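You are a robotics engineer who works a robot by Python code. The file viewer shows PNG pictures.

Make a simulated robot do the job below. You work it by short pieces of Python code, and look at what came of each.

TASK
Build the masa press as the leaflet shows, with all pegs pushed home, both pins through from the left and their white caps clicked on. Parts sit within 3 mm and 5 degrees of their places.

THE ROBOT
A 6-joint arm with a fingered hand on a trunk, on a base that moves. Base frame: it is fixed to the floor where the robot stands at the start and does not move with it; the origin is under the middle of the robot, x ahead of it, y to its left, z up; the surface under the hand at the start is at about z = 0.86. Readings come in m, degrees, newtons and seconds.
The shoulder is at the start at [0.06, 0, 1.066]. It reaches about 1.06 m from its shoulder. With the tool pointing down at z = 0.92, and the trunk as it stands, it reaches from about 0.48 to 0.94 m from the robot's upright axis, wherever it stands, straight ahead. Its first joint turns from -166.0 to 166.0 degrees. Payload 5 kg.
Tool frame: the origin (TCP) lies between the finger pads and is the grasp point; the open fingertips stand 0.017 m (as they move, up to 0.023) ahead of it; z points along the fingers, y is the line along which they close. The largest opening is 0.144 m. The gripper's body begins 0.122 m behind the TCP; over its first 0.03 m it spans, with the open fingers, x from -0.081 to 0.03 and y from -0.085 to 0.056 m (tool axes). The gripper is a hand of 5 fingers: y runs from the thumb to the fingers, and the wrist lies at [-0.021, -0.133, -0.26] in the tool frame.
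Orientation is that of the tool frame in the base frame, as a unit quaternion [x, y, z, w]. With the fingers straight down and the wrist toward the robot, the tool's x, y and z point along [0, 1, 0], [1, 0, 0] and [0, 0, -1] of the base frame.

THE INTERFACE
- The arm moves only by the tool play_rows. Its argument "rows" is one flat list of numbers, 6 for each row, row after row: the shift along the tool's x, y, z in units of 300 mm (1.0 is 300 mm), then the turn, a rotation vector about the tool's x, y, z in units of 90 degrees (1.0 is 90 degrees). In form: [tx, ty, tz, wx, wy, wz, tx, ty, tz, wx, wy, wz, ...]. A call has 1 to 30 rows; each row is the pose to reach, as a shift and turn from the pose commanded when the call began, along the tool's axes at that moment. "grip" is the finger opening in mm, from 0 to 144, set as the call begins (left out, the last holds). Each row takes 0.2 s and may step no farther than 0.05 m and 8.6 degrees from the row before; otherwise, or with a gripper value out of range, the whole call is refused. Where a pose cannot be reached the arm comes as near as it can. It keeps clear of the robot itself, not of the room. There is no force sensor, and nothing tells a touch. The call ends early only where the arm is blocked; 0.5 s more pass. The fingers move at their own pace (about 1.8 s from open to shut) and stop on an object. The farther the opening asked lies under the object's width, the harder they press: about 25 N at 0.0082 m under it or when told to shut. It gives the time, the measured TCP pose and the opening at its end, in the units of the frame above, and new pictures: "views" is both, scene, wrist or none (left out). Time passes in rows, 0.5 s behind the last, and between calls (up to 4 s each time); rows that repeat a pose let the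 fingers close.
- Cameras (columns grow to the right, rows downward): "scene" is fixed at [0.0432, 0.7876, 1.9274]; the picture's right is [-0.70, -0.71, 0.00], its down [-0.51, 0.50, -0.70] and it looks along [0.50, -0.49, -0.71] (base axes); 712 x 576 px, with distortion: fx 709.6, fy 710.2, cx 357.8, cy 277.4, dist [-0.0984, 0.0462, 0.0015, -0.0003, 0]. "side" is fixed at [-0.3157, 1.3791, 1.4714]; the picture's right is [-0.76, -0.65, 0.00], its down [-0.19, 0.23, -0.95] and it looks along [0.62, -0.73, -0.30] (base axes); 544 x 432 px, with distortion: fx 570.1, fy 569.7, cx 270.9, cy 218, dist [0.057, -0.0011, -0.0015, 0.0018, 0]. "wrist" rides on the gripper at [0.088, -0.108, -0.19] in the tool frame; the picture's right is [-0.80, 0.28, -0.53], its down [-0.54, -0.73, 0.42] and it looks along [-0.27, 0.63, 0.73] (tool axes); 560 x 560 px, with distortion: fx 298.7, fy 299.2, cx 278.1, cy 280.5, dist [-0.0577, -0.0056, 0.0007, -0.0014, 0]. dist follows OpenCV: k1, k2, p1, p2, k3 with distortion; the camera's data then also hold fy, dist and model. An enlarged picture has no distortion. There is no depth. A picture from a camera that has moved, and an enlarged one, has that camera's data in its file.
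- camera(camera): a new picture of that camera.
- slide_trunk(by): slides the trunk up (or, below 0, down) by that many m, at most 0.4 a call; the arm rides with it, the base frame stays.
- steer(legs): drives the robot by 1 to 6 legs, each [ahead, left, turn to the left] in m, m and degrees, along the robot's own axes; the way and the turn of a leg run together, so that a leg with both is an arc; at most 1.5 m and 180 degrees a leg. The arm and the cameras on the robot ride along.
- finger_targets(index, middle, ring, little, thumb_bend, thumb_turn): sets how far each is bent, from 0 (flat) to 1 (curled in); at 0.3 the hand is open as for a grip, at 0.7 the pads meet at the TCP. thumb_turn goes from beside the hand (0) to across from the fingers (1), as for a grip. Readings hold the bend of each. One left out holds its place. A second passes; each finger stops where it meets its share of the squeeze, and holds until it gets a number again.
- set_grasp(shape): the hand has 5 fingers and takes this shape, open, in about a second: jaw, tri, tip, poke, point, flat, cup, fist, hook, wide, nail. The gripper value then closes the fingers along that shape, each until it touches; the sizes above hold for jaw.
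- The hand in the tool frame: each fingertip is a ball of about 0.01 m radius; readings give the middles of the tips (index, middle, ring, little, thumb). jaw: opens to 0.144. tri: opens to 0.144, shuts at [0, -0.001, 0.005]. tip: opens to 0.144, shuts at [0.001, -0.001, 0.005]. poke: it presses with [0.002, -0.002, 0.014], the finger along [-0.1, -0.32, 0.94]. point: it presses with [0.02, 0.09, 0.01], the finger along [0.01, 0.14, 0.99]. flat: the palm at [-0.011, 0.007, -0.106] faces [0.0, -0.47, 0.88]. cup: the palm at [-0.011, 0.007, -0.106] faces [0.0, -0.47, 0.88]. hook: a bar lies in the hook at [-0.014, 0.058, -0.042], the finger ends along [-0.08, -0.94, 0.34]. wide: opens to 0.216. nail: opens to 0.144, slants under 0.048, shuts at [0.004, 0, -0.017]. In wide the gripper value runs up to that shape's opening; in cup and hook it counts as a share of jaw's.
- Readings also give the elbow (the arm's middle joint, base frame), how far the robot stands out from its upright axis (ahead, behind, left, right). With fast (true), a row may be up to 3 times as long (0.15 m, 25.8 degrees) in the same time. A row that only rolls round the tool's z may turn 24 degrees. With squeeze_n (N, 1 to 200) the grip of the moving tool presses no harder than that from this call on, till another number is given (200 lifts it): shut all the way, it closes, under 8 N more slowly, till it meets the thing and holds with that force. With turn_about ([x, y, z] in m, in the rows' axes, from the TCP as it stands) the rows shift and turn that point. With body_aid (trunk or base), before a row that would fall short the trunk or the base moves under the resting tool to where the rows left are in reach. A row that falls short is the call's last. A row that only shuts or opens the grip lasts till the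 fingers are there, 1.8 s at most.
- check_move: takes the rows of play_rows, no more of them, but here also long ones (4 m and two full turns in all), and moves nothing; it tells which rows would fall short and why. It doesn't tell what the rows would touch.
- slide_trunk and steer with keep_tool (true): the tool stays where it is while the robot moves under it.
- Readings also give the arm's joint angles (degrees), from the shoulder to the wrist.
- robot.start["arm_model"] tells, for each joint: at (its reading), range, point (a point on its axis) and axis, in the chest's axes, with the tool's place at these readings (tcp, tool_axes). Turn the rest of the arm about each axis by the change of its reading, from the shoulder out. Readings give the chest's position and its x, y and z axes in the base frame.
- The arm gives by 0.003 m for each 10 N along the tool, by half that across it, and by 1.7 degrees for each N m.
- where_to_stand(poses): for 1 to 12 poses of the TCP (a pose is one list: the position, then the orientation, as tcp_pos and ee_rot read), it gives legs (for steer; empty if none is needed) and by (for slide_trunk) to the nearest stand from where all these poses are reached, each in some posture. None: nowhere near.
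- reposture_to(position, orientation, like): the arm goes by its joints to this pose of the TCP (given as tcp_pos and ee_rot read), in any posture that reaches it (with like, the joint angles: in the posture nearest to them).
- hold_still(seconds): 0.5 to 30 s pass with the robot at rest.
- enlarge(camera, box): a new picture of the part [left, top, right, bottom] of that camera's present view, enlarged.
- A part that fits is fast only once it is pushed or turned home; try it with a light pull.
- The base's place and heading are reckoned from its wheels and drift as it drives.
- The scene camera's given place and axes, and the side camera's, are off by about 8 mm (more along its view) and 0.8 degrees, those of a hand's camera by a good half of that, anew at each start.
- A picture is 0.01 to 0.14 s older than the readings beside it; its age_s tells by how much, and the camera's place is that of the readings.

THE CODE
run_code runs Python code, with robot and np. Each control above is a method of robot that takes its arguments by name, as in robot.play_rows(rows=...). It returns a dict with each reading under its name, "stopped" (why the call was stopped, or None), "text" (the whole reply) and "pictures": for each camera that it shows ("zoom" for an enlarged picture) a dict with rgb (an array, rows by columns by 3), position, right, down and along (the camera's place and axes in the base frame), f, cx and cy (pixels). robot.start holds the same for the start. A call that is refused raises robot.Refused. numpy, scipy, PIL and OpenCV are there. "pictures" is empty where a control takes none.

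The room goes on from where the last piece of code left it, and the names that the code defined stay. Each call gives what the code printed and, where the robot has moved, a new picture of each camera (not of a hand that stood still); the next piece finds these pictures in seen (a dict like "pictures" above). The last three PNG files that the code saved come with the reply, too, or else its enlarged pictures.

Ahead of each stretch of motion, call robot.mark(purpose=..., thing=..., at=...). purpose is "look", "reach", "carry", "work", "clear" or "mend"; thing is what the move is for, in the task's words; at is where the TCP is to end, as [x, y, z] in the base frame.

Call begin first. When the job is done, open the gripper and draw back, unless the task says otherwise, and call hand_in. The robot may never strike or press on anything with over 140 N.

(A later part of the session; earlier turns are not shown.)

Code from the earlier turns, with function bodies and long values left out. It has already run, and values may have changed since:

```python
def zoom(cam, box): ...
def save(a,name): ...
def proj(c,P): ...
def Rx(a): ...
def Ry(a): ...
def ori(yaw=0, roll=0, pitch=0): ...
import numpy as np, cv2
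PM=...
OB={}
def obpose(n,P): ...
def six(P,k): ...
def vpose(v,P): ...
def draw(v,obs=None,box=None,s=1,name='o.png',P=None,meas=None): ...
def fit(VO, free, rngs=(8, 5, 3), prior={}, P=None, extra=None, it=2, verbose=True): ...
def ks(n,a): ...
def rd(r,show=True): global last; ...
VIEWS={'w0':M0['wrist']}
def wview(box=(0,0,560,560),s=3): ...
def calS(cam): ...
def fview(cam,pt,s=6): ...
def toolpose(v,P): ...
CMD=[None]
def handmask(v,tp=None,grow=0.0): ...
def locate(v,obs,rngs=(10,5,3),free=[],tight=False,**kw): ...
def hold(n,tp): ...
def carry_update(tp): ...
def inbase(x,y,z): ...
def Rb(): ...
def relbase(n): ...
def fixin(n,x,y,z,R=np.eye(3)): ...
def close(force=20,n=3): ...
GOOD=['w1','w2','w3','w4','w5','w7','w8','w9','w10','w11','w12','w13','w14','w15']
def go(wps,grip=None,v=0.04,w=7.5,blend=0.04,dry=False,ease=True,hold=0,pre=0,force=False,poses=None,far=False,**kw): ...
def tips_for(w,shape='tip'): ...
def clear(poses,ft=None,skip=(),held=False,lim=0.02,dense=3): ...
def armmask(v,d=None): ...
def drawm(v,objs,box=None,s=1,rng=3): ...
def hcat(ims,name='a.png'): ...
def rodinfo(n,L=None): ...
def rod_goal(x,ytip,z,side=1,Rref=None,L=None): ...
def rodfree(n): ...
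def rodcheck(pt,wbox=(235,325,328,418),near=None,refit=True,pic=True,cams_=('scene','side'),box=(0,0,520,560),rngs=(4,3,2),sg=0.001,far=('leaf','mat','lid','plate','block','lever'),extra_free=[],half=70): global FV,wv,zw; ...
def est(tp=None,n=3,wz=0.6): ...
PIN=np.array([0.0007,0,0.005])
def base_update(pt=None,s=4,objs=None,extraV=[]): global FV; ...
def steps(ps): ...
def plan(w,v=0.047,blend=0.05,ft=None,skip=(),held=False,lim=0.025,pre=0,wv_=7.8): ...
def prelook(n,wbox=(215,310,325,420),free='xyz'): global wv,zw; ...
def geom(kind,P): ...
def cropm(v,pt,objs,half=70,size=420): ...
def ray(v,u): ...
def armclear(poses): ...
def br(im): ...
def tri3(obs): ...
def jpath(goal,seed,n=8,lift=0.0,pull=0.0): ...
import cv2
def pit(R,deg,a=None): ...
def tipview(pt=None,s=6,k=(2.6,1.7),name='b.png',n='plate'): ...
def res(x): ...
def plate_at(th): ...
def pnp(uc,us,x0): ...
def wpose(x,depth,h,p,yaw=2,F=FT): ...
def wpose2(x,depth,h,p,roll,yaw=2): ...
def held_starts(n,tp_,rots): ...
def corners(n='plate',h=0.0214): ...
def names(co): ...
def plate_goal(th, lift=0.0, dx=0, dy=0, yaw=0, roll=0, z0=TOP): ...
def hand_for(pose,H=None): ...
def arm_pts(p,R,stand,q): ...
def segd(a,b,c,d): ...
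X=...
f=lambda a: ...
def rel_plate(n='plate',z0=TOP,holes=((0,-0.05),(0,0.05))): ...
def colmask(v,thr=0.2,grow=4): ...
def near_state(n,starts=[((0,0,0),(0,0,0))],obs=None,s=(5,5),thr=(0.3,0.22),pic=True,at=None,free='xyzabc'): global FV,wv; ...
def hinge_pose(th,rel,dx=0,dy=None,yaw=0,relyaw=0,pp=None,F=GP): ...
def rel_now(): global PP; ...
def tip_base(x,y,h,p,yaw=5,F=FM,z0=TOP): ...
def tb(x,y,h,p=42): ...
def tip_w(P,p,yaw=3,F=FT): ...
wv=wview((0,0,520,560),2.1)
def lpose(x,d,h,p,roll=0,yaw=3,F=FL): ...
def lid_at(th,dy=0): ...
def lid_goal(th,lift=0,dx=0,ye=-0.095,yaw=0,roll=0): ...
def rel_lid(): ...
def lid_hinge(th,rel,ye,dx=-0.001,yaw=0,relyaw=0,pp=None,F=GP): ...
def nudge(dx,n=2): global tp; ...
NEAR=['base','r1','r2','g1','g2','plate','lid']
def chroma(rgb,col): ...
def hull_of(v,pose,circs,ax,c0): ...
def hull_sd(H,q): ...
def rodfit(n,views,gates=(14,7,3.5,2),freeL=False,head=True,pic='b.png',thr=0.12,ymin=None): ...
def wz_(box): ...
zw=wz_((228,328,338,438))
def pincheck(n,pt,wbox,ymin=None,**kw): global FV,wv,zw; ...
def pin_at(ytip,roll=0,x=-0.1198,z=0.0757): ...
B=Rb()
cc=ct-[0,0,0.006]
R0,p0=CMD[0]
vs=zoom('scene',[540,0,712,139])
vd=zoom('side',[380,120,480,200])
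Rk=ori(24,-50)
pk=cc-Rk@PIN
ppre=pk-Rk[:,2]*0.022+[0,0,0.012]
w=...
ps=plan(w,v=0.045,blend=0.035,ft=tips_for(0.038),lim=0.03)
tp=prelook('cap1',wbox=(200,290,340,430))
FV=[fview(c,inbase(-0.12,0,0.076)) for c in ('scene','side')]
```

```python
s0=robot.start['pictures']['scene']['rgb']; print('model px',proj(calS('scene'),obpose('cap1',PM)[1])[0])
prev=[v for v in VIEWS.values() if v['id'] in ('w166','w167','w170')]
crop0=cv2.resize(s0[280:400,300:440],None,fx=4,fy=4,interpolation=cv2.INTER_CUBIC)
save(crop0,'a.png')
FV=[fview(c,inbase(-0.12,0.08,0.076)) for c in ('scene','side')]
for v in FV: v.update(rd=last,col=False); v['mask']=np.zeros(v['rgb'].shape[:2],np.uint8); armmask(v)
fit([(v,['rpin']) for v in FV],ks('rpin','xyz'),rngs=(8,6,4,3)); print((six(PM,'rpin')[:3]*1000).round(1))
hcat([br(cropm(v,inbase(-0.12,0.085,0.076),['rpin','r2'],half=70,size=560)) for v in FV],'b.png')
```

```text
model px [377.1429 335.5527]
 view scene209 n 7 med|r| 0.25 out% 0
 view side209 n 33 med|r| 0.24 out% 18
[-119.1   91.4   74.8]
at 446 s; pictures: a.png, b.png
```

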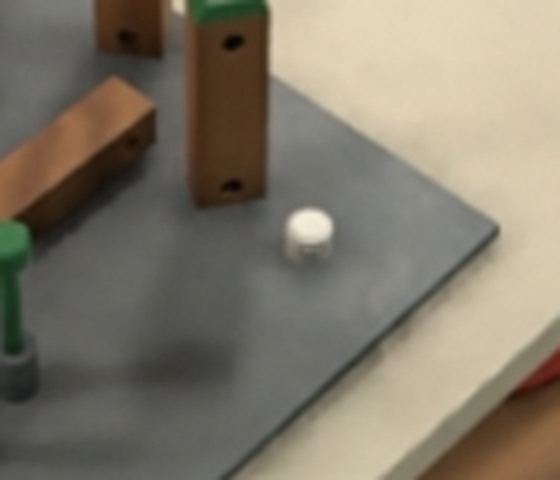

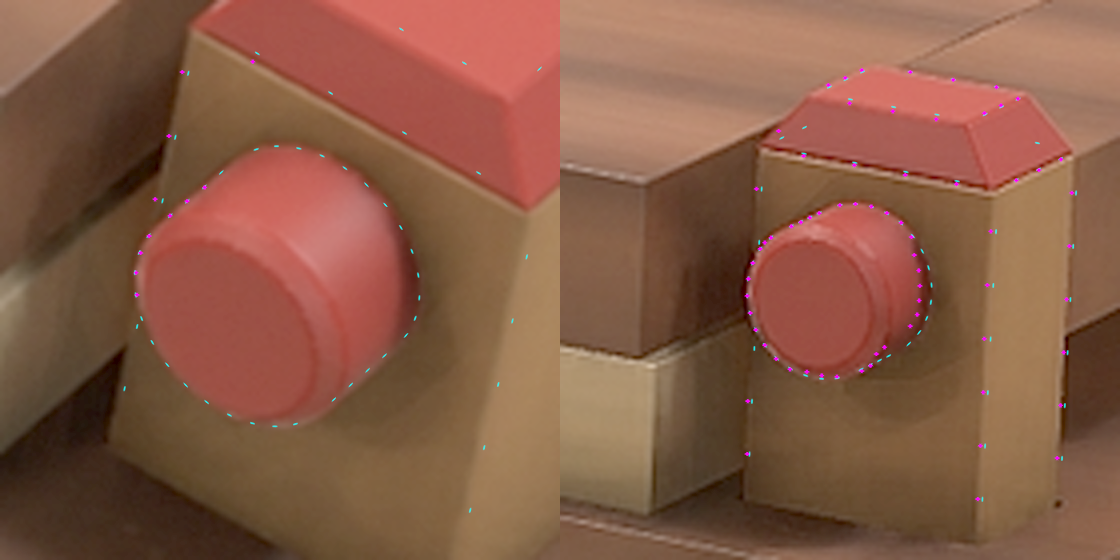

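```python
vd=zoom('side',[235,195,345,282]); vd.update(cam='side',id='sy',rd=last); vs=zoom('scene',[290,270,440,391]); vs.update(cam='scene',id='sx',rd=last)
hcat([br(draw(vd,['cap1','cap2','lever','gpin'],name=None)),br(draw(vs,['cap1','cap2','lever','gpin'],name=None))],'a.png')
save(br(draw(wv,['cap1','cap2','lever','gpin','mat','base'],name=None))[300:1200,300:1100],'b.png')
o,d=ray(zw,np.array([232.,137])); print('cap foot',o+d*(0.8655-o[2])/d[2])
```

```text
cap foot [0.7031 0.1308 0.8655]
at 446 s; pictures: a.png, b.png
```

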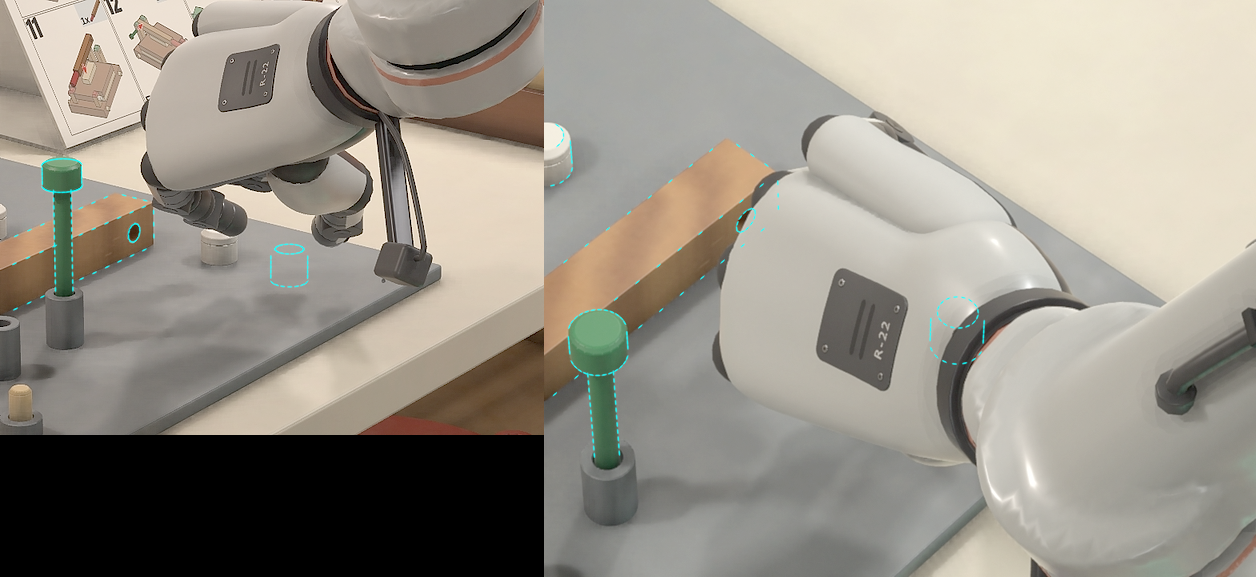

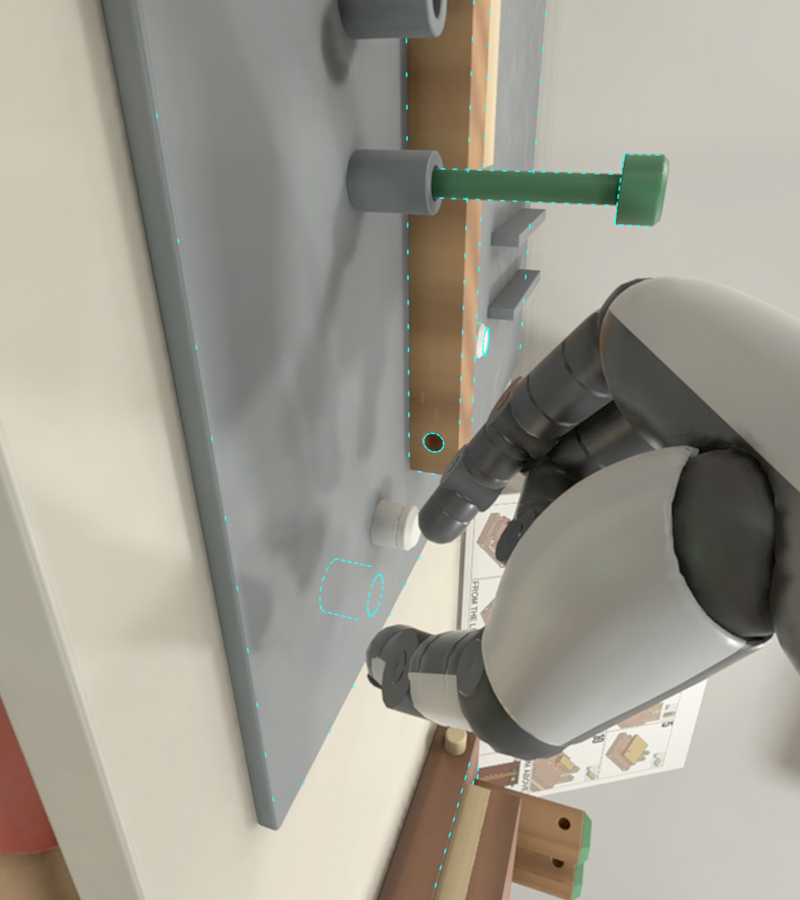

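```python
PM['cap1.x']+=0.703-obpose('cap1',PM)[1][0]; PM['cap1.y']+=0.131-obpose('cap1',PM)[1][1]
vd.update(col=False); handmask(vd,tp,grow=-0.002); zw.update(col=False)
fit([(zw,['cap1']),(vd,['cap1'])],ks('cap1','xy'),rngs=(8,5,3,2)); print(obpose('cap1',PM)[1])
hcat([br(drawm(zw,['cap1'])),br(drawm(vd,['cap1']))],'a.png')
def head_y(n,x,z,post,y0):
    FV=[fview(c,inbase(x,y0,z)) for c in ('scene','side')]; col='red' if n=='rpin' else 'green'; ims=[]
    for v in FV: v.update(rd=last); v['mask']=np.zeros(v['rgb'].shape[:2],np.uint8)
    o={k:PM[k] for k in ks(post,'xy')}; fit([(v,[post]) for v in FV],ks(post,'xy'),rngs=(3,2)); print(' post',(relbase(post)[1]*1000).round(1)); yp=relbase(post)[1][1]; xp=relbase(post)[1][0]; PM.update(o)
    hr,hh=PM['pnHr'],PM['pnHh']
    for v in FV:
        c=chroma(v['rgb'],col); pose=vpose(v,PM); out=[]
        for y in np.arange(y0-0.002,y0+0.006,0.0002):
            H=hull_of(v,pose,[(-hh,hr),(-0.0015,hr),(0,hr-0.0015)],Rb()[:,1],inbase(xp,y,z-0.0005))
            d=np.roll(H,-1,0)-H; P=np.vstack([H+d*t for t in (0,.5)]); nn=hull_sd(H,P+ (P-H.mean(0))*0.02)[1]
            g=lambda X:cv2.remap(c,X[:,:1].astype(np.float32).copy(),X[:,1:].astype(np.float32).copy(),cv2.INTER_LINEAR)[:,0]
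            out.append(((g(P-1.2*nn)-g(P+1.2*nn)).mean(),y))
        s,y=max(out); print('  ',v['cam'],'head top',round(y*1000,1),'gap',round((y-hh-yp-PM['rpoY']/2)*1000,1),round(s,3))
        im=br(v['rgb']).copy(); H=hull_of(v,pose,[(-hh,hr),(-0.0015,hr),(0,hr-0.0015)],Rb()[:,1],inbase(xp,y,z-0.0005)); u=H.mean(0).astype(int); im=cv2.resize(im[u[1]-60:u[1]+60,u[0]-60:u[0]+60],None,fx=4,fy=4,interpolation=cv2.INTER_CUBIC)
        cv2.polylines(im,[np.int32(((H-(u-60)+0.5)*4-0.5)*16)],True,(0,255,255),1,cv2.LINE_AA,4); ims.append(im)
    hcat(ims,'b.png')
head_y('rpin',-0.12,0.0757,'r2',0.0895)
```

```text
view w176 n 27 med|r| 0.46 out% 7
 view sy n 18 med|r| 0.88 out% 11
[0.7017 0.1324 0.8853]
 view scene209 n 37 med|r| 0.58 out% 3
 view side209 n 35 med|r| 0.56 out% 0
 post [-120.2   65.9   10. ]
   scene head top 92.1 gap 1.4 0.177
   side head top 92.9 gap 2.2 0.211
at 446 s; pictures: a.png, b.png
```

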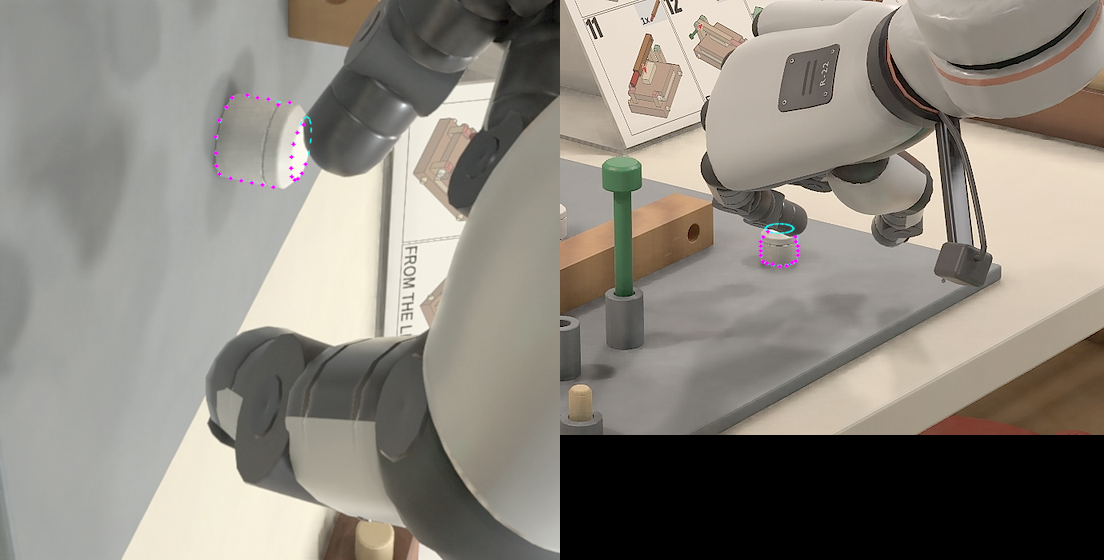

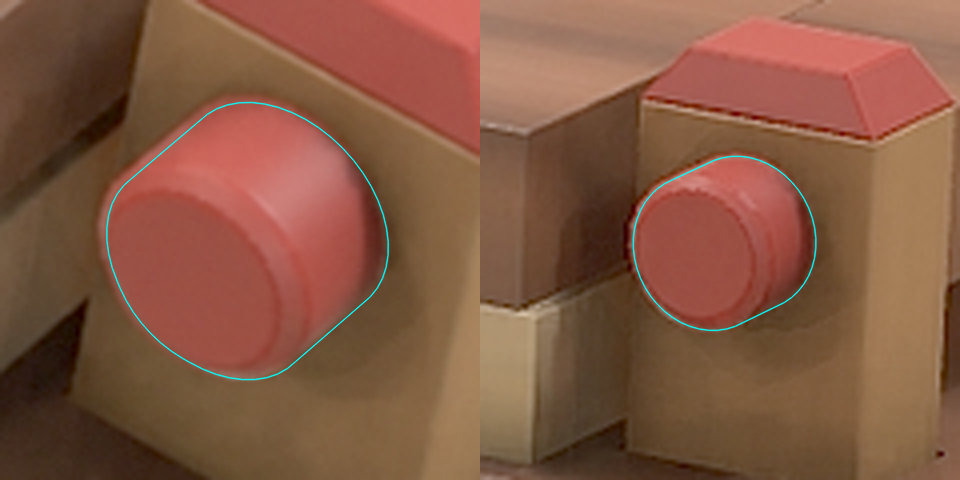

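```python
base_update(objs=['base','r1','r2','g1','g2','lid','plate']); B=Rb(); fixin('rpin',-0.12,0.092,0.0753,Rx(-90))
CMD[0]=est(tp); R0,p0=CMD[0]; ct=obpose('cap1',PM)[1]; cc=ct-[0,0,0.006]
for yw,rl in [(24,-50),(32,-50),(40,-50),(48,-50)]:
    Rk=ori(yw,rl); pk=cc-Rk@PIN; ppre=pk-Rk[:,2]*0.012+[0,0,0.02]
    ps=plan([(ppre+[-0.01,0,0.008],Rk),(ppre,Rk),(pk,Rk)],v=0.03,blend=0.01,ft=tips_for(0.036),lim=0.03); print(armclear(ps))
```

```text
view scene209 n 268 med|r| 0.53 out% 2
 view side209 n 114 med|r| 0.61 out% 7
 base moved mm [0.  0.3] deg -0.16 now [ 0.728  -0.29    0.8547] 2.12
 est-vis mm [-0.5 -0.3 -0.2] deg [ 0.04 -0.    0.08]
n 5 maxstep 23.0 0.1 | rows 5 end q [ -35.   17.  129. -114.   54.   63.] maxerr 0.0mm minsv 0.092 maxdq 4 elbow max 134 min 129
  [(3.4, 'mat', 'indextip', 4), (4.8, 'lever', 'index', 4), (7.4, 'cap1', 'thumbtip', 4), (13.6, 'table', 'indextip', 4), (13.8, 'gpin', 'palm', 2)]
{}
n 5 maxstep 22.0 3.8 | rows 5 end q [ -33.   14.  134. -124.   48.   70.] maxerr 0.0mm minsv 0.080 maxdq 5 elbow max 135 min 134
  [(3.4, 'mat', 'indextip', 4), (7.4, 'cap1', 'thumbtip', 4), (11.2, 'lever', 'indextip', 4), (13.6, 'table', 'indextip', 4), (17.4, 'gpin', 'palm', 2)]
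{}
n 5 maxstep 23.0 6.6 | rows 5 end q [ -29.   11.  138. -137.   43.   77.] maxerr 0.0mm minsv 0.069 maxdq 11 elbow max 139 min 136
  [(3.4, 'mat', 'indextip', 4), (7.4, 'cap1', 'indextip', 4), (13.5, 'lever', 'indextip', 4), (13.6, 'table', 'indextip', 4), (25.0, 'gpin', 'palm', 0)]
{}
n 7 maxstep 20.0 6.4 | rows 7 end q [ -25.    9.  142. -154.   38.   87.] maxerr 0.0mm minsv 0.059 maxdq 12 elbow max 143 min 136
  [(3.4, 'mat', 'indextip', 6), (7.4, 'cap1', 'thumbtip', 6), (13.6, 'table', 'indextip', 6), (15.9, 'lever', 'indextip', 6), (26.4, 'gpin', 'palm', 0)]
{}
at 446 s; pictures: 2368_zoom.png, 2369_zoom.png
```

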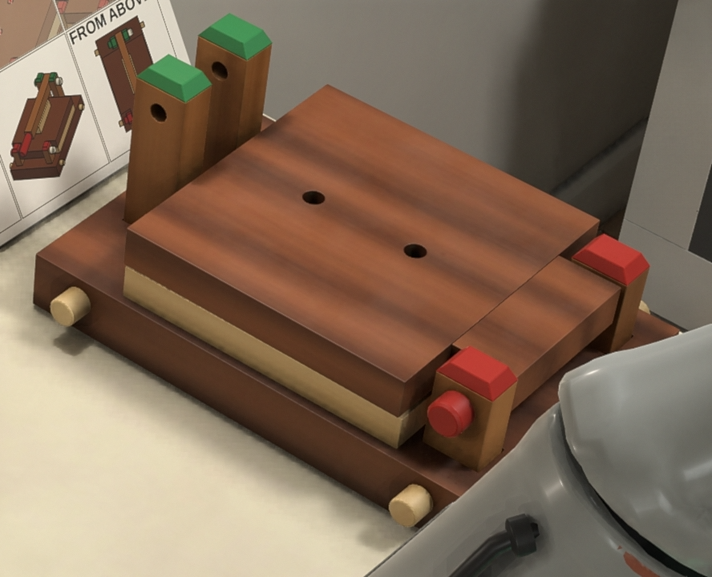

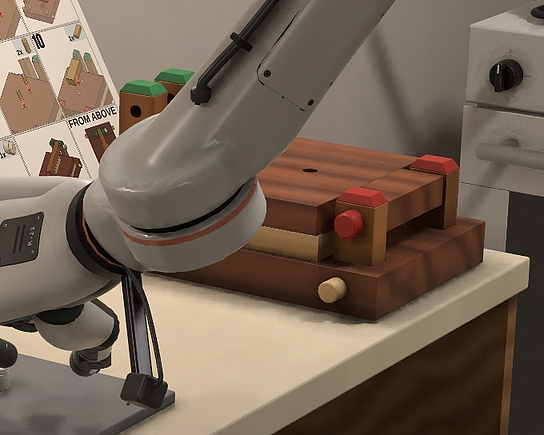

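```python
Rk=ori(35,-50); pk=cc-Rk@PIN; ppre=pk-Rk[:,2]*0.010+[0,0,0.02]
ps=plan([(ppre+[-0.008,0,0.006],Rk),(ppre,Rk),(pk+[0,0,0.0005],Rk)],v=0.02,blend=0.008,ft=tips_for(0.036),lim=0.03)
robot.mark(purpose='reach',thing='white cap for the red pin',at=[float(x) for x in pk])
go(None,poses=ps)
tp=prelook('cap1',wbox=(215,305,335,425)); print('grip point in tool',(tp[0].T@(cc-tp[1])*1000).round(1)); save(br(drawm(zw,['cap1'])),'a.png')
```

```text
n 6 maxstep 19.0 4.4 | rows 6 end q [ -31.   13.  136. -128.   46.   72.] maxerr 0.0mm minsv 0.076 maxdq 6 elbow max 137 min 135
  [(3.9, 'mat', 'indextip', 5), (7.4, 'cap1', 'thumbtip', 5), (12.2, 'lever', 'indextip', 5), (14.1, 'table', 'indextip', 5), (20.1, 'gpin', 'palm', 3)]
rows 6 end q [ -31.   13.  136. -128.   46.   72.] maxerr 0.0mm minsv 0.076 maxdq 6 elbow max 137 min 135
t 447.3 tcp [0.6803, 0.1091, 0.8901] [0.438, 0.793, -0.201, 0.372] w 0.0366 q [-31.2, 12.3, 0.0, 136.3, -129.1, 45.7, 72.6] chest [0.0887, 0.0268, 1.0666]  
 meas-aim mm [-0.4 -0.   0.9] deg [ 0.16 -0.3   0.18] | meas-chain [1.2 0.9 1.5] [-0.03 -0.3  -0.1 ]
w177 he_t [ 0.0862 -0.109  -0.1907] he_R diff [ 0.2019  0.2426 -0.1175]
 view w177 n 370 med|r| 0.6 out% 4
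 vis-read mm [ 1.2 -0.3  0.5] deg [-0.1   0.17 -0.3 ] sd [np.float64(0.06), np.float64(0.03), np.float64(0.03)]
cap1 origin in tool mm [-1.9 -0.5  1.9] tips [-0.0002, 0.0292, 0.0062] [0.0002, -0.031, 0.0049]
grip point in tool [ 2.7 -0.5  5.7]
at 447 s; pictures: scene, wrist, side, a.png
```

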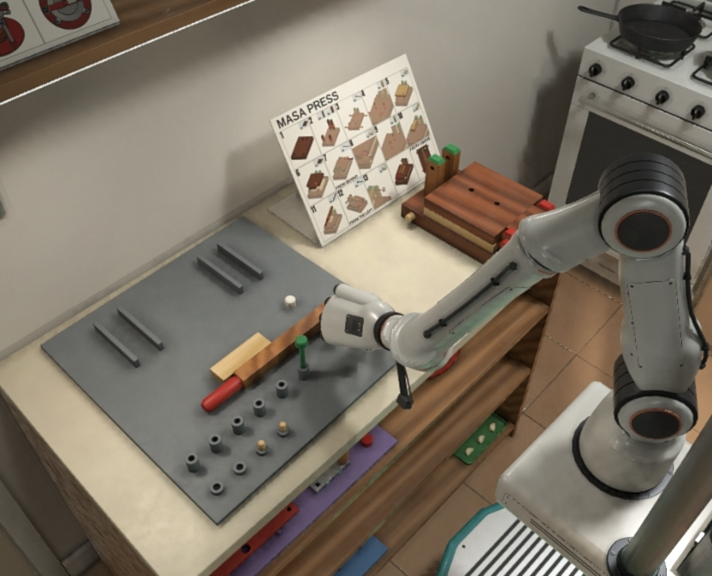

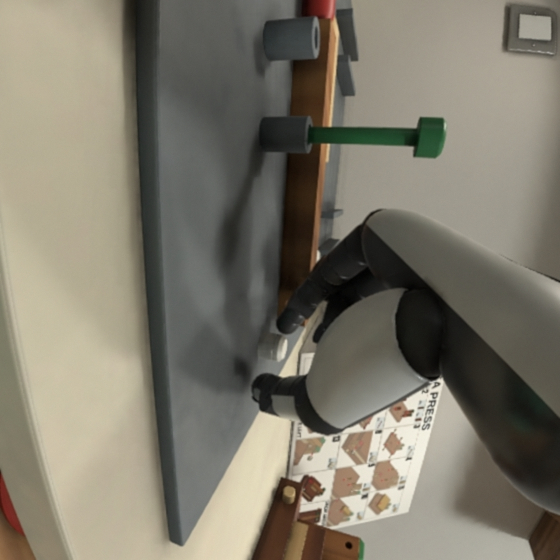

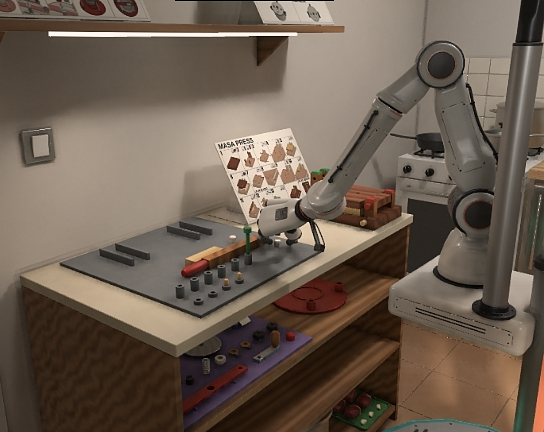

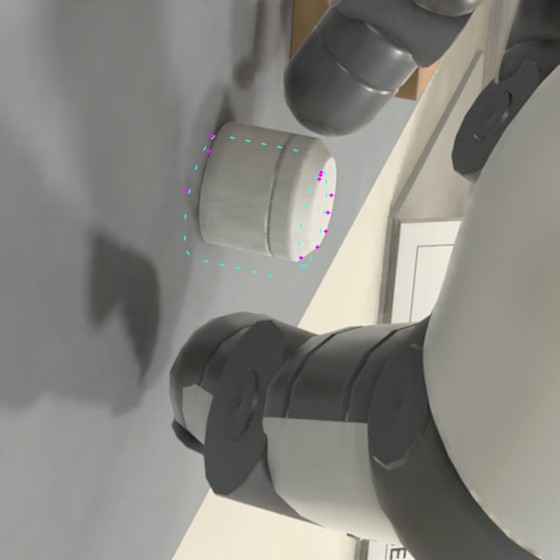

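```python
vd=fview('side',ct); vd.update(rd=last,col=False); handmask(vd,tp,grow=-0.003); zw.update(col=False)
PM['cap1.x']+=0.006; PM['cap1.y']-=0.000
fit([(zw,['cap1'])],ks('cap1','xy'),rngs=(8,5,3,2)); print(obpose('cap1',PM)[1])
hcat([br(drawm(zw,['cap1'])),br(drawm(vd,['cap1']))],'a.png')
cc=obpose('cap1',PM)[1]-[0,0,0.006]; print('grip point in tool',(tp[0].T@(cc-tp[1])*1000).round(1))
```

```text
view w177 n 33 med|r| 0.44 out% 0
[0.7085 0.1324 0.8853]
grip point in tool [0.2 5.1 8.7]
at 447 s; pictures: a.png
```

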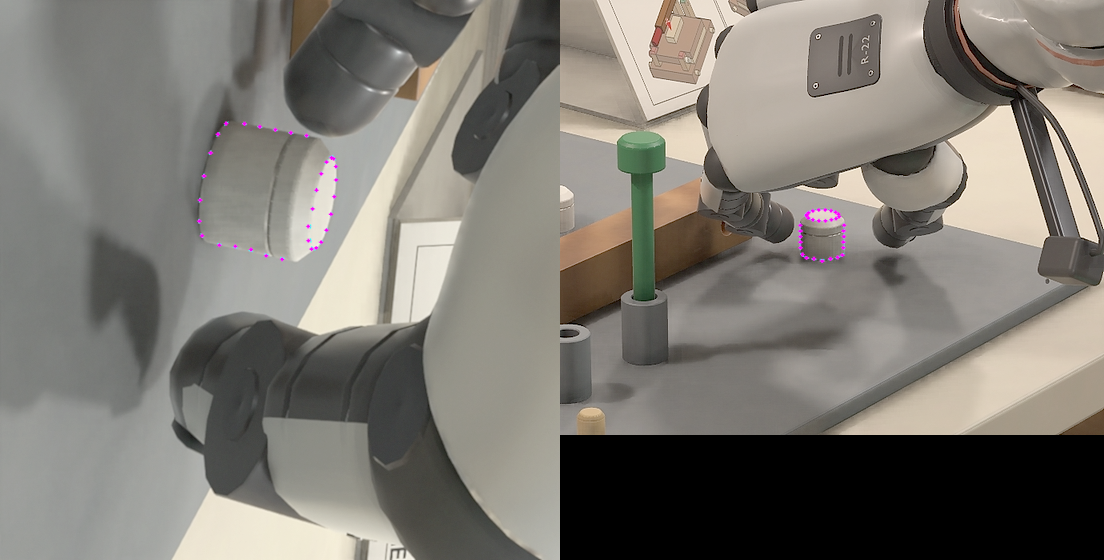

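```python
CMD[0]=est(tp); cc=obpose('cap1',PM)[1]-[0,0,0.0075]; pk=cc-Rk@np.array([0.0005,-0.0008,0.0052])
robot.mark(purpose='reach',thing='white cap for the red pin',at=[float(x) for x in pk])
ps=plan([(pk,Rk)],v=0.004,lim=0.012); go(None,poses=ps)
r=close(18,n=4)
def cap_after(n,wbox=(215,305,335,425)):
    global wv,zw,vd
    wv=wview((0,0,520,560),2.1); tp=locate(wv,[k for k in OB if k not in(n,'table')]); GOOD.append(wv['id']); R0,t0=obpose(n,PM)
    zw=wz_(wbox); zw.update(col=False); vd=fview('side',t0); vd.update(rd=last,col=False); handmask(vd,tp,grow=-0.003)
    F=rodfree(n); fit([(zw,[n]),(vd,[n])],F,rngs=(5,3,2),prior={k:(PM[k],0.001 if k[-1] in 'xyz' else 0.02) for k in F}); R,t=obpose(n,PM); print(' moved mm',((t-t0)*1000).round(1),'axis',R[:,2]); hold(n,tp)
    hcat([br(drawm(zw,[n])),br(drawm(vd,[n]))]); return tp
tp=cap_after('cap1')
```

```text
est-vis mm [-0.6 -0.2 -0.5] deg [0.03 0.03 0.09]
n 4 maxstep 3.0 0.0 | rows 4 end q [ -31.   14.  135. -129.   46.   72.] maxerr 0.0mm minsv 0.077 maxdq 1 elbow max 136 min 135
  [(1.8, 'mat', 'thumbtip', 3), (3.5, 'cap1', 'indextip', 0), (4.2, 'lever', 'indextip', 3), (12.0, 'table', 'thumbtip', 3)]
rows 4 end q [ -31.   14.  135. -129.   46.   72.] maxerr 0.0mm minsv 0.077 maxdq 1 elbow max 136 min 135
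t 448.6 tcp [0.6858, 0.11, 0.8869] [0.438, 0.793, -0.201, 0.372] w 0.0366 q [-30.7, 13.6, 0.0, 135.3, -129.8, 45.5, 73.2] chest [0.0887, 0.0268, 1.0666]  
 meas-aim mm [-2.2  0.4 -0.3] deg [ 0.16 -0.3   0.18] | meas-chain [-0.5  0.8  1.2] [ 0.05 -0.38 -0.11]
rows 4 end q [ -31.   14.  135. -129.   46.   72.] maxerr 0.0mm minsv 0.077 maxdq 1 elbow max 135 min 135
t 450.8 tcp [0.6868, 0.1092, 0.8862] [0.437, 0.794, -0.201, 0.371] w 0.0177 q [-30.8, 13.7, 0.0, 135.3, -130.0, 45.6, 73.3] chest [0.0886, 0.0284, 1.0658]  
 meas-aim mm [-1.2 -0.3 -1. ] deg [ 0.18 -0.14  0.3 ] | meas-chain [0.5 0.  0.1] [ 0.07 -0.21  0.01]
 tips [0.0008, 0.0164, 0.0055] [-0.0003, -0.0222, 0.0046]
w178 he_t [ 0.0886 -0.1088 -0.1886] he_R diff [0.15   0.0772 0.0455]
 view w178 n 350 med|r| 0.53 out% 2
 vis-read mm [ 1.5 -0.   0.3] deg [-0.13  0.01 -0.36] sd [np.float64(0.05), np.float64(0.03), np.float64(0.03)]
 view w178 n 18 med|r| 0.5 out% 0
 view side212 n 26 med|r| 0.42 out% 0
 moved mm [-1.2  0.1  0.9] axis [-0.0064 -0.0175  0.9998]
held cap1 t [-0.0057 -0.0018 -0.0016] axes [[-0.371, 0.82, 0.436], [0.514, 0.573, -0.639], [-0.773, -0.013, -0.634]]
at 451 s; pictures: scene, wrist, side, a.png
```

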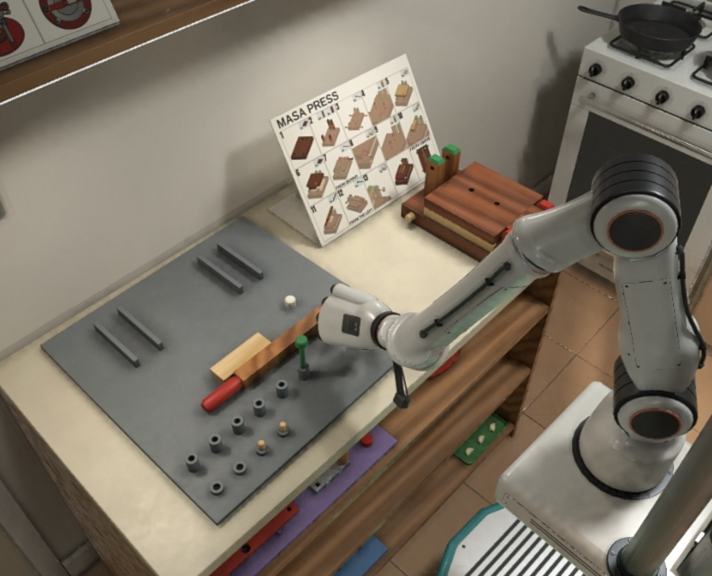

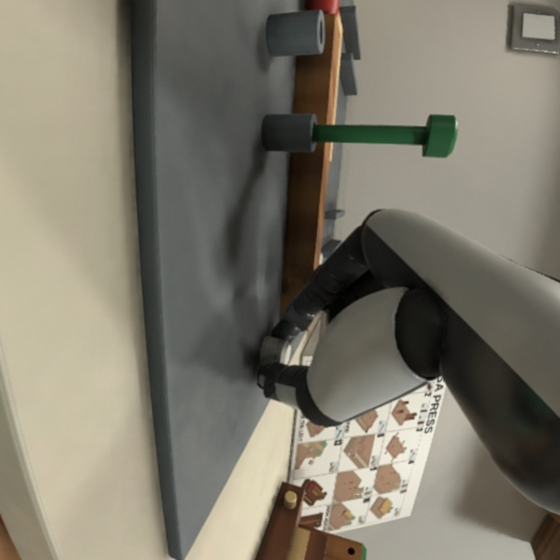

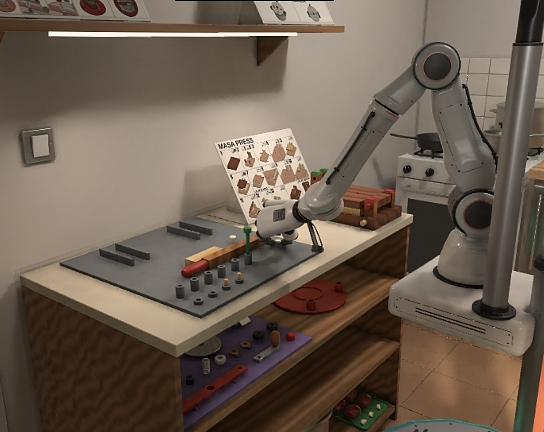

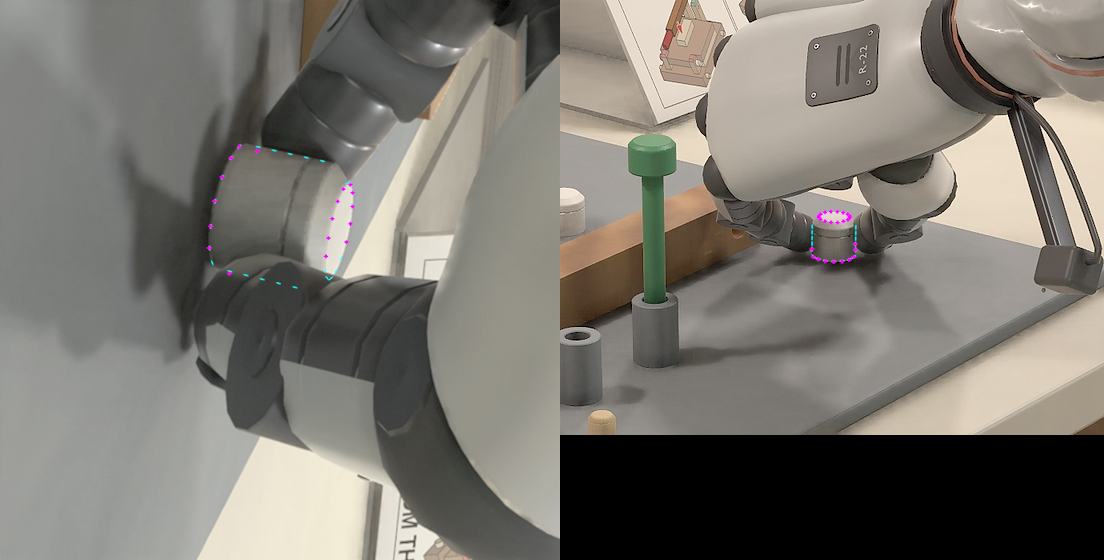

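```python
CMD[0]=est(tp); R0,p0=CMD[0]; B=Rb()
Rref=B@Ry(-48)@ori(0,40); pg,Rg=rod_goal(-0.12,-0.099,0.0753,-1,Rref)
goal=(pg+B@[-0.02,-0.025,0.035],Rg)
jp=jpath(goal,[70,55,78,40,125,-155],n=10)
for p,R in jp: print(p.round(3),R[:,2].round(2),R[:,1].round(2))
```

```text
est-vis mm [-0.3  0.1  0.2] deg [-0.01  0.06  0.05]
goal q [  72.   60.   66.   34.  131. -150.] 2.9347625714704602e-08 0.09727516086954881
[ 0.715 -0.008  0.887] [ 0.14 -0.83 -0.54] [ 0.96  0.26 -0.14]
[ 0.666 -0.126  0.881] [-0.25 -0.86 -0.44] [ 0.93 -0.09 -0.34]
[ 0.589 -0.195  0.868] [-0.61 -0.71 -0.37] [ 0.74 -0.33 -0.59]
[ 0.517 -0.214  0.852] [-0.84 -0.44 -0.31] [ 0.47 -0.33 -0.82]
[ 0.476 -0.201  0.84 ] [-0.95 -0.13 -0.29] [ 0.31 -0.1  -0.95]
[ 0.476 -0.183  0.836] [-0.93  0.17 -0.34] [ 0.37  0.24 -0.9 ]
[ 0.508 -0.186  0.844] [-0.78  0.46 -0.44] [ 0.62  0.46 -0.63]
[ 0.556 -0.226  0.866] [-0.46  0.69 -0.55] [ 0.88  0.43 -0.19]
[ 0.594 -0.311  0.907] [ 0.01  0.79 -0.61] [0.92 0.23 0.32]
[ 0.593 -0.433  0.968] [ 0.55  0.65 -0.52] [0.67 0.04 0.74]
at 451 s; pictures: none, as the robot has not moved
```

```python
for pa,y2 in [(-8,10),(-15,5),(-20,0)]:
    w=[(p0+[-0.005,0,0.05],R0),(np.array([0.70,-0.02,1.01]),ori(y2,-38,pa*0.7)),(np.array([0.67,-0.22,1.05]),ori(y2-5,-4,pa)),(np.array([0.615,-0.40,1.03]),ori(0,28,12)),(pg+B@[-0.015,-0.025,0.035],Rg),(pg,Rg)]
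    ps=plan(w,v=0.047,blend=0.04,held=True,lim=0.025,wv_=8.2); print(armclear(ps))
```

```text
n 22 maxstep 46.0 8.0 | rows 22 end q [  70.   60.   71.   37.  127. -152.] maxerr 0.0mm minsv 0.070 maxdq 24 elbow max 135 min 69
  [(2.3, 'rpin', 'PART', 21), (7.4, 'lid', 'indextip', 21), (9.2, 'mat', 'PART', 0), (9.9, 'base', 'thumbtip', 21), (11.1, 'r1', 'PART', 21), (15.7, 'peg4', 'thumbtip', 21), (17.1, 'lever', 'indextip', 0), (17.6, 'plate', 'PART', 21), (19.4, 'table', 'PART', 0), (24.1, 'gpin', 'palm', 0)]
{}
n 23 maxstep 47.0 8.1 | rows 23 end q [  70.   60.   71.   37.  127. -152.] maxerr 0.0mm minsv 0.073 maxdq 18 elbow max 135 min 69
  [(2.3, 'rpin', 'PART', 22), (7.4, 'lid', 'indextip', 22), (9.5, 'mat', 'PART', 0), (9.9, 'base', 'thumbtip', 22), (11.1, 'r1', 'PART', 22), (15.7, 'peg4', 'thumbtip', 22), (17.2, 'lever', 'indextip', 0), (17.6, 'plate', 'PART', 22), (19.8, 'table', 'PART', 0), (24.1, 'gpin', 'palm', 0)]
{}
n 25 maxstep 45.0 7.9 | rows 25 end q [  70.   60.   71.   37.  127. -152.] maxerr 0.0mm minsv 0.073 maxdq 15 elbow max 135 min 69
  [(2.3, 'rpin', 'PART', 24), (7.4, 'lid', 'indextip', 24), (9.0, 'mat', 'PART', 0), (9.9, 'base', 'thumbtip', 24), (11.1, 'r1', 'PART', 24), (15.7, 'peg4', 'thumbtip', 24), (17.1, 'lever', 'indextip', 0), (17.6, 'plate', 'PART', 24), (19.2, 'table', 'PART', 0), (24.1, 'gpin', 'palm', 0)]
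{}
at 451 s; pictures: none, as the robot has not moved
```

```python
pa,y2=-15,5
w=[(p0+[-0.005,0,0.05],R0),(np.array([0.70,-0.02,1.01]),ori(y2,-38,pa*0.7)),(np.array([0.67,-0.22,1.05]),ori(y2-5,-4,pa)),(np.array([0.615,-0.40,1.03]),ori(0,28,12)),(pg+B@[-0.015,-0.028,0.03],Rg),(pg+B@[0,-0.002,0],Rg)]
ps=plan(w,v=0.047,blend=0.04,held=True,lim=0.012,wv_=8.2)
robot.mark(purpose='carry',thing='white cap for the red pin',at=[float(x) for x in pg])
r=go(None,poses=ps); print(r['fingertips'][0],r['fingertips'][4])
tp=rodcheck(inbase(-0.12,-0.09,0.076),wbox=(205,300,325,420),refit=False,near=NEAR+['rpin'],far=('leaf','mat'))
save(br(drawm(zw,['cap1','rpin','r1','lid'])),'b.png')
```

```text
n 23 maxstep 46.0 8.1 | rows 23 end q [  70.   61.   70.   37.  127. -152.] maxerr 0.0mm minsv 0.073 maxdq 18 elbow max 135 min 68
  [(4.3, 'rpin', 'PART', 22), (8.9, 'lid', 'indextip', 22), (9.5, 'mat', 'PART', 0), (10.9, 'base', 'thumbtip', 22)]
rows 23 end q [  70.   61.   70.   37.  127. -152.] maxerr 0.0mm minsv 0.073 maxdq 18 elbow max 135 min 68
t 456.6 tcp [0.564, -0.4308, 0.9372] [0.513, 0.705, 0.486, 0.058] w 0.0174 q [70.3, 60.3, 0.0, 71.0, 37.1, 127.0, -152.4] chest [0.0875, 0.0273, 1.0651]  
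 meas-aim mm [-2.  -0.2 -0.8] deg [ 0.07 -0.1  -0.21] | meas-chain [-0.1 -0.1 -0.1] [ 0.02  0.18 -0.35]
[0.0008, 0.0164, 0.0055] [0.0006, -0.0201, 0.0028]
w179 he_t [ 0.0874 -0.1082 -0.1896] he_R diff [ 0.0461  0.4146 -0.1161]
 view w179 n 313 med|r| 0.59 out% 5
 vis-read mm [ 0.6 -0.5  0.5] deg [ 0.07 -0.04 -0.01] sd [np.float64(0.14), np.float64(0.09), np.float64(0.06)]
  cap1 top mm [-121.4 -121.3   75. ] tip [-121.4 -101.7   75. ] axis [-0.0038 -1.     -0.0023]
at 457 s; pictures: scene, wrist, side, a.png, b.png
```

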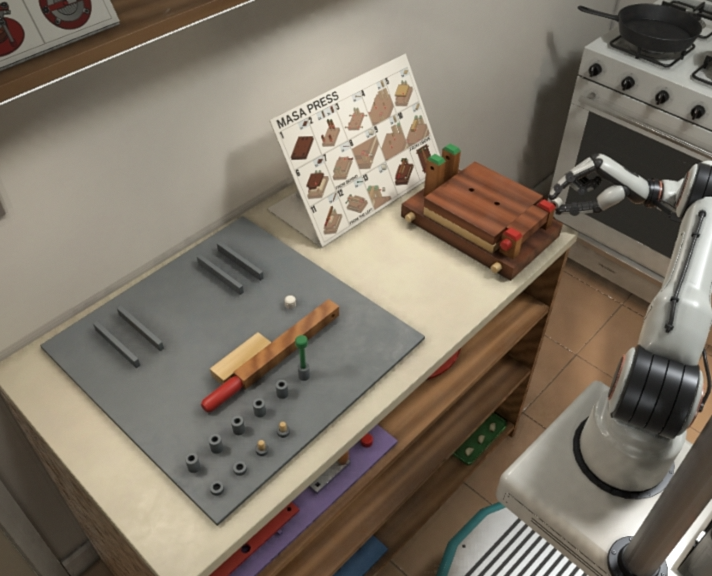

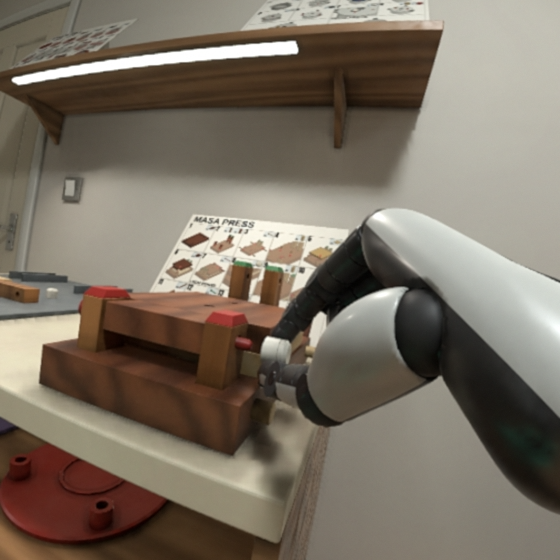

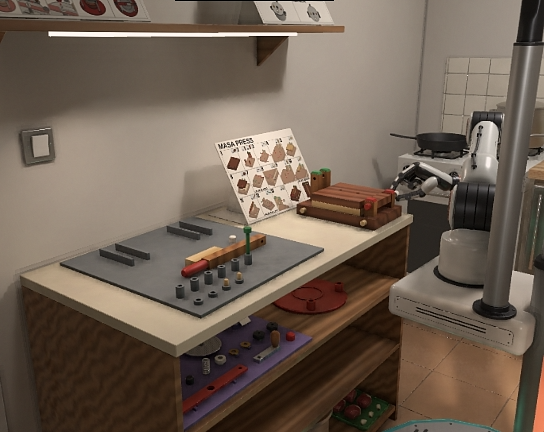

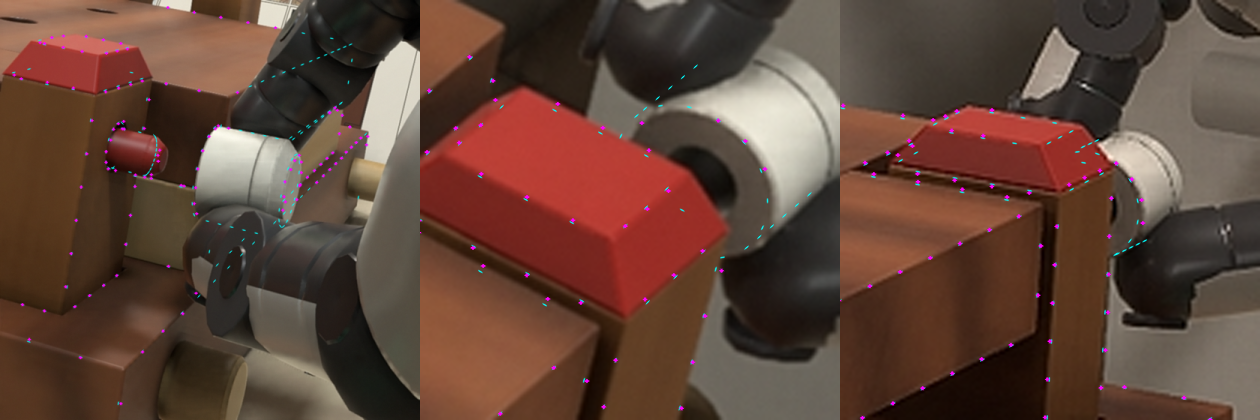

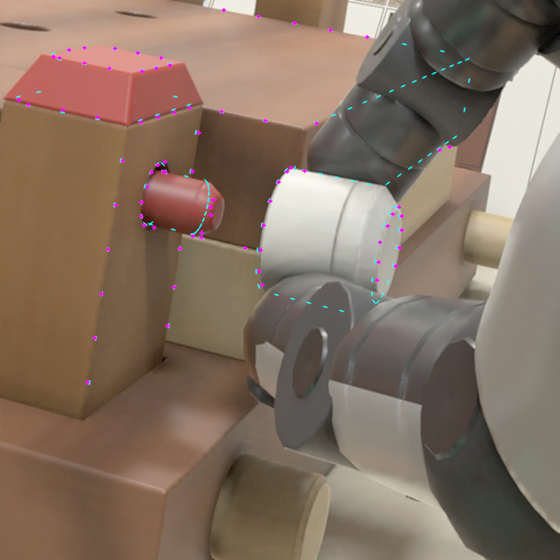

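```python
PM['rpL']=0.181; PM['tipc']=0.002
def capfit(n,pt,wbox=(205,300,325,420),near=None):
    global wv,zw,FV
    near=near or NEAR; wv=wview((0,0,520,560),2.1); obs=near+['leaf','mat']; tp=locate(wv,obs); GOOD.append(wv['id']); zw=wz_(wbox); zw.update(col=False); handmask(zw,grow=-0.005)
    fit([(wv,obs),(zw,near)],ks(wv['id'],'xyzabc'),rngs=(4,3,2)); tp=toolpose(wv,PM); carry_update(tp); rodinfo(n)
    FV=[fview(c,pt) for c in ('scene','side')]
    for v in FV: v.update(rd=last,col=False); v['mask']=np.zeros(v['rgb'].shape[:2],np.uint8)
    F=rodfree(n); fit([(zw,[n])]+[(v,[n]) for v in FV],F,rngs=(5,3,2),prior={k:(PM[k],0.001 if k[-1] in 'xyz' else 0.03) for k in F}); rodinfo(n); hold(n,tp)
    hcat([br(drawm(zw,[n,'rpin','gpin']))]+[br(cropm(v,obpose(n,PM)[1],[n],half=60,size=560)) for v in FV]); return tp
tp=capfit('cap1',inbase(-0.12,-0.1,0.076))
g=geom('cap',PM); print([a for a in dir(g) if not a.startswith('_')]); print(g.scyl,[ (c[0],c[2]) for c in getattr(g,'circs',[])])
```

```text
w180 he_t [ 0.0874 -0.1082 -0.1896] he_R diff [ 0.0461  0.4146 -0.1161]
 view w180 n 295 med|r| 0.54 out% 4
 vis-read mm [ 0.7 -0.6  0.4] deg [ 0.09 -0.04  0.  ] sd [np.float64(0.14), np.float64(0.09), np.float64(0.06)]
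 view w180 n 235 med|r| 0.51 out% 6
  cap1 top mm [-121.3 -121.2   74.9] tip [-121.2 -101.6   74.9] axis [-0.0039 -1.     -0.0024]
 view w180 n 25 med|r| 0.66 out% 0
 view scene213 n 20 med|r| 0.95 out% 10
 view side213 n 14 med|r| 0.69 out% 7
  cap1 top mm [-121.9 -122.    75.2] tip [-122.2 -102.3   74.8] axis [ 0.0153 -0.9997  0.0184]
held cap1 t [-0.0058 -0.002  -0.0026] axes [[-0.353, 0.819, 0.451], [0.526, 0.573, -0.628], [-0.773, 0.015, -0.634]]
['box', 'boxes', 'circ', 'cyl', 'hides', 'hole', 'line', 'lines', 'rect', 'rod', 'samples', 'scyl']
[(array([ 0.    ,  0.    , -0.0196]), array([ 0.   ,  0.   , -0.003]), np.float64(0.010877668063337181))] []
at 457 s; pictures: a.png
```

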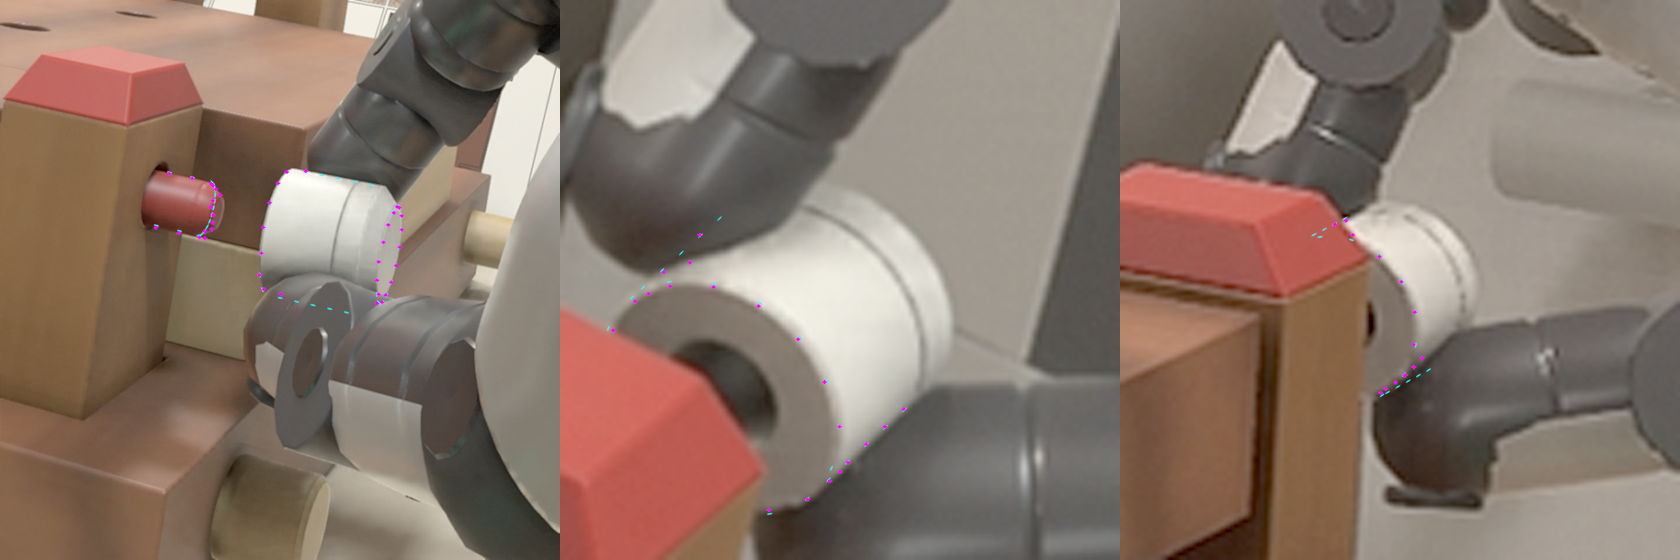

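```python
CMD[0]=est(tp); R0,p0=CMD[0]
ps=[rod_goal(x,y,0.0752,-1) for x,y in [(-0.1208,-0.099),(-0.1202,-0.095),(-0.1202,-0.092),(-0.1202,-0.089),(-0.1202,-0.086),(-0.1202,-0.083)]]
print(clear(ps,skip=('rpin','cap1'),lim=0.008),steps(ps))
robot.mark(purpose='work',thing='white cap onto the red pin',at=[float(x) for x in ps[-1][0]])
r=go(None,poses=ps); print(r['fingertips'][0],r['fingertips'][4])
tp=capfit('cap1',inbase(-0.12,-0.09,0.076))
head_y('rpin',-0.12,0.0757,'r2',0.093)
```

```text
est-vis mm [-0.2  0.1 -0. ] deg [-0.02 -0.02  0.06]
[(1.0, 'lid', 'indextip', 4), (5.1, 'r1', 'thumbtip', 5)] (array([3., 4., 3., 3., 3., 3.]), array([1.4, 0. , 0. , 0. , 0. , 0. ]))
rows 6 end q [  70.   58.   77.   39.  125. -153.] maxerr 0.0mm minsv 0.105 maxdq 2 elbow max 77 min 72
t 458.1 tcp [0.5647, -0.412, 0.9357] [0.516, 0.697, 0.494, 0.057] w 0.0177 q [69.8, 57.8, 0.0, 76.9, 38.8, 125.5, -153.9] chest [0.0875, 0.0274, 1.0651]  
 meas-aim mm [-2.1 -0.1 -2. ] deg [ 0.05 -0.19  0.28] | meas-chain [-1.6 -0.6 -1.8] [ 0.13 -0.08 -0.01]
[0.0008, 0.0164, 0.0055] [0.001, -0.0202, 0.0031]
w181 he_t [ 0.0868 -0.1074 -0.1889] he_R diff [0.0451 0.0734 0.0261]
 view w181 n 285 med|r| 0.58 out% 6
 vis-read mm [ 1.6 -0.4  1. ] deg [-0.04  0.02 -0.27] sd [np.float64(0.13), np.float64(0.09), np.float64(0.06)]
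 view w181 n 212 med|r| 0.62 out% 9
  cap1 top mm [-120.7 -102.9   74.1] tip [-120.7  -83.3   74.1] axis [-0.0004 -1.      0.0001]
 view w181 n 22 med|r| 0.33 out% 0
 view scene214 n 3 med|r| 1.06 out% 0
  cap1 top mm [-121.5 -102.6   74.2] tip [-121.2  -83.    75. ] axis [-0.0166 -0.999  -0.0409]
held cap1 t [-0.0051 -0.0025 -0.0029] axes [[-0.372, 0.82, 0.434], [0.499, 0.571, -0.652], [-0.783, -0.026, -0.622]]
 view scene214 n 38 med|r| 0.46 out% 0
 view side214 n 35 med|r| 0.41 out% 3
 post [-120.4   65.2   10. ]
   scene head top 92.2 gap 2.1 0.148
   side head top 93.4 gap 3.3 0.194
at 458 s; pictures: scene, wrist, side, a.png, b.png
```

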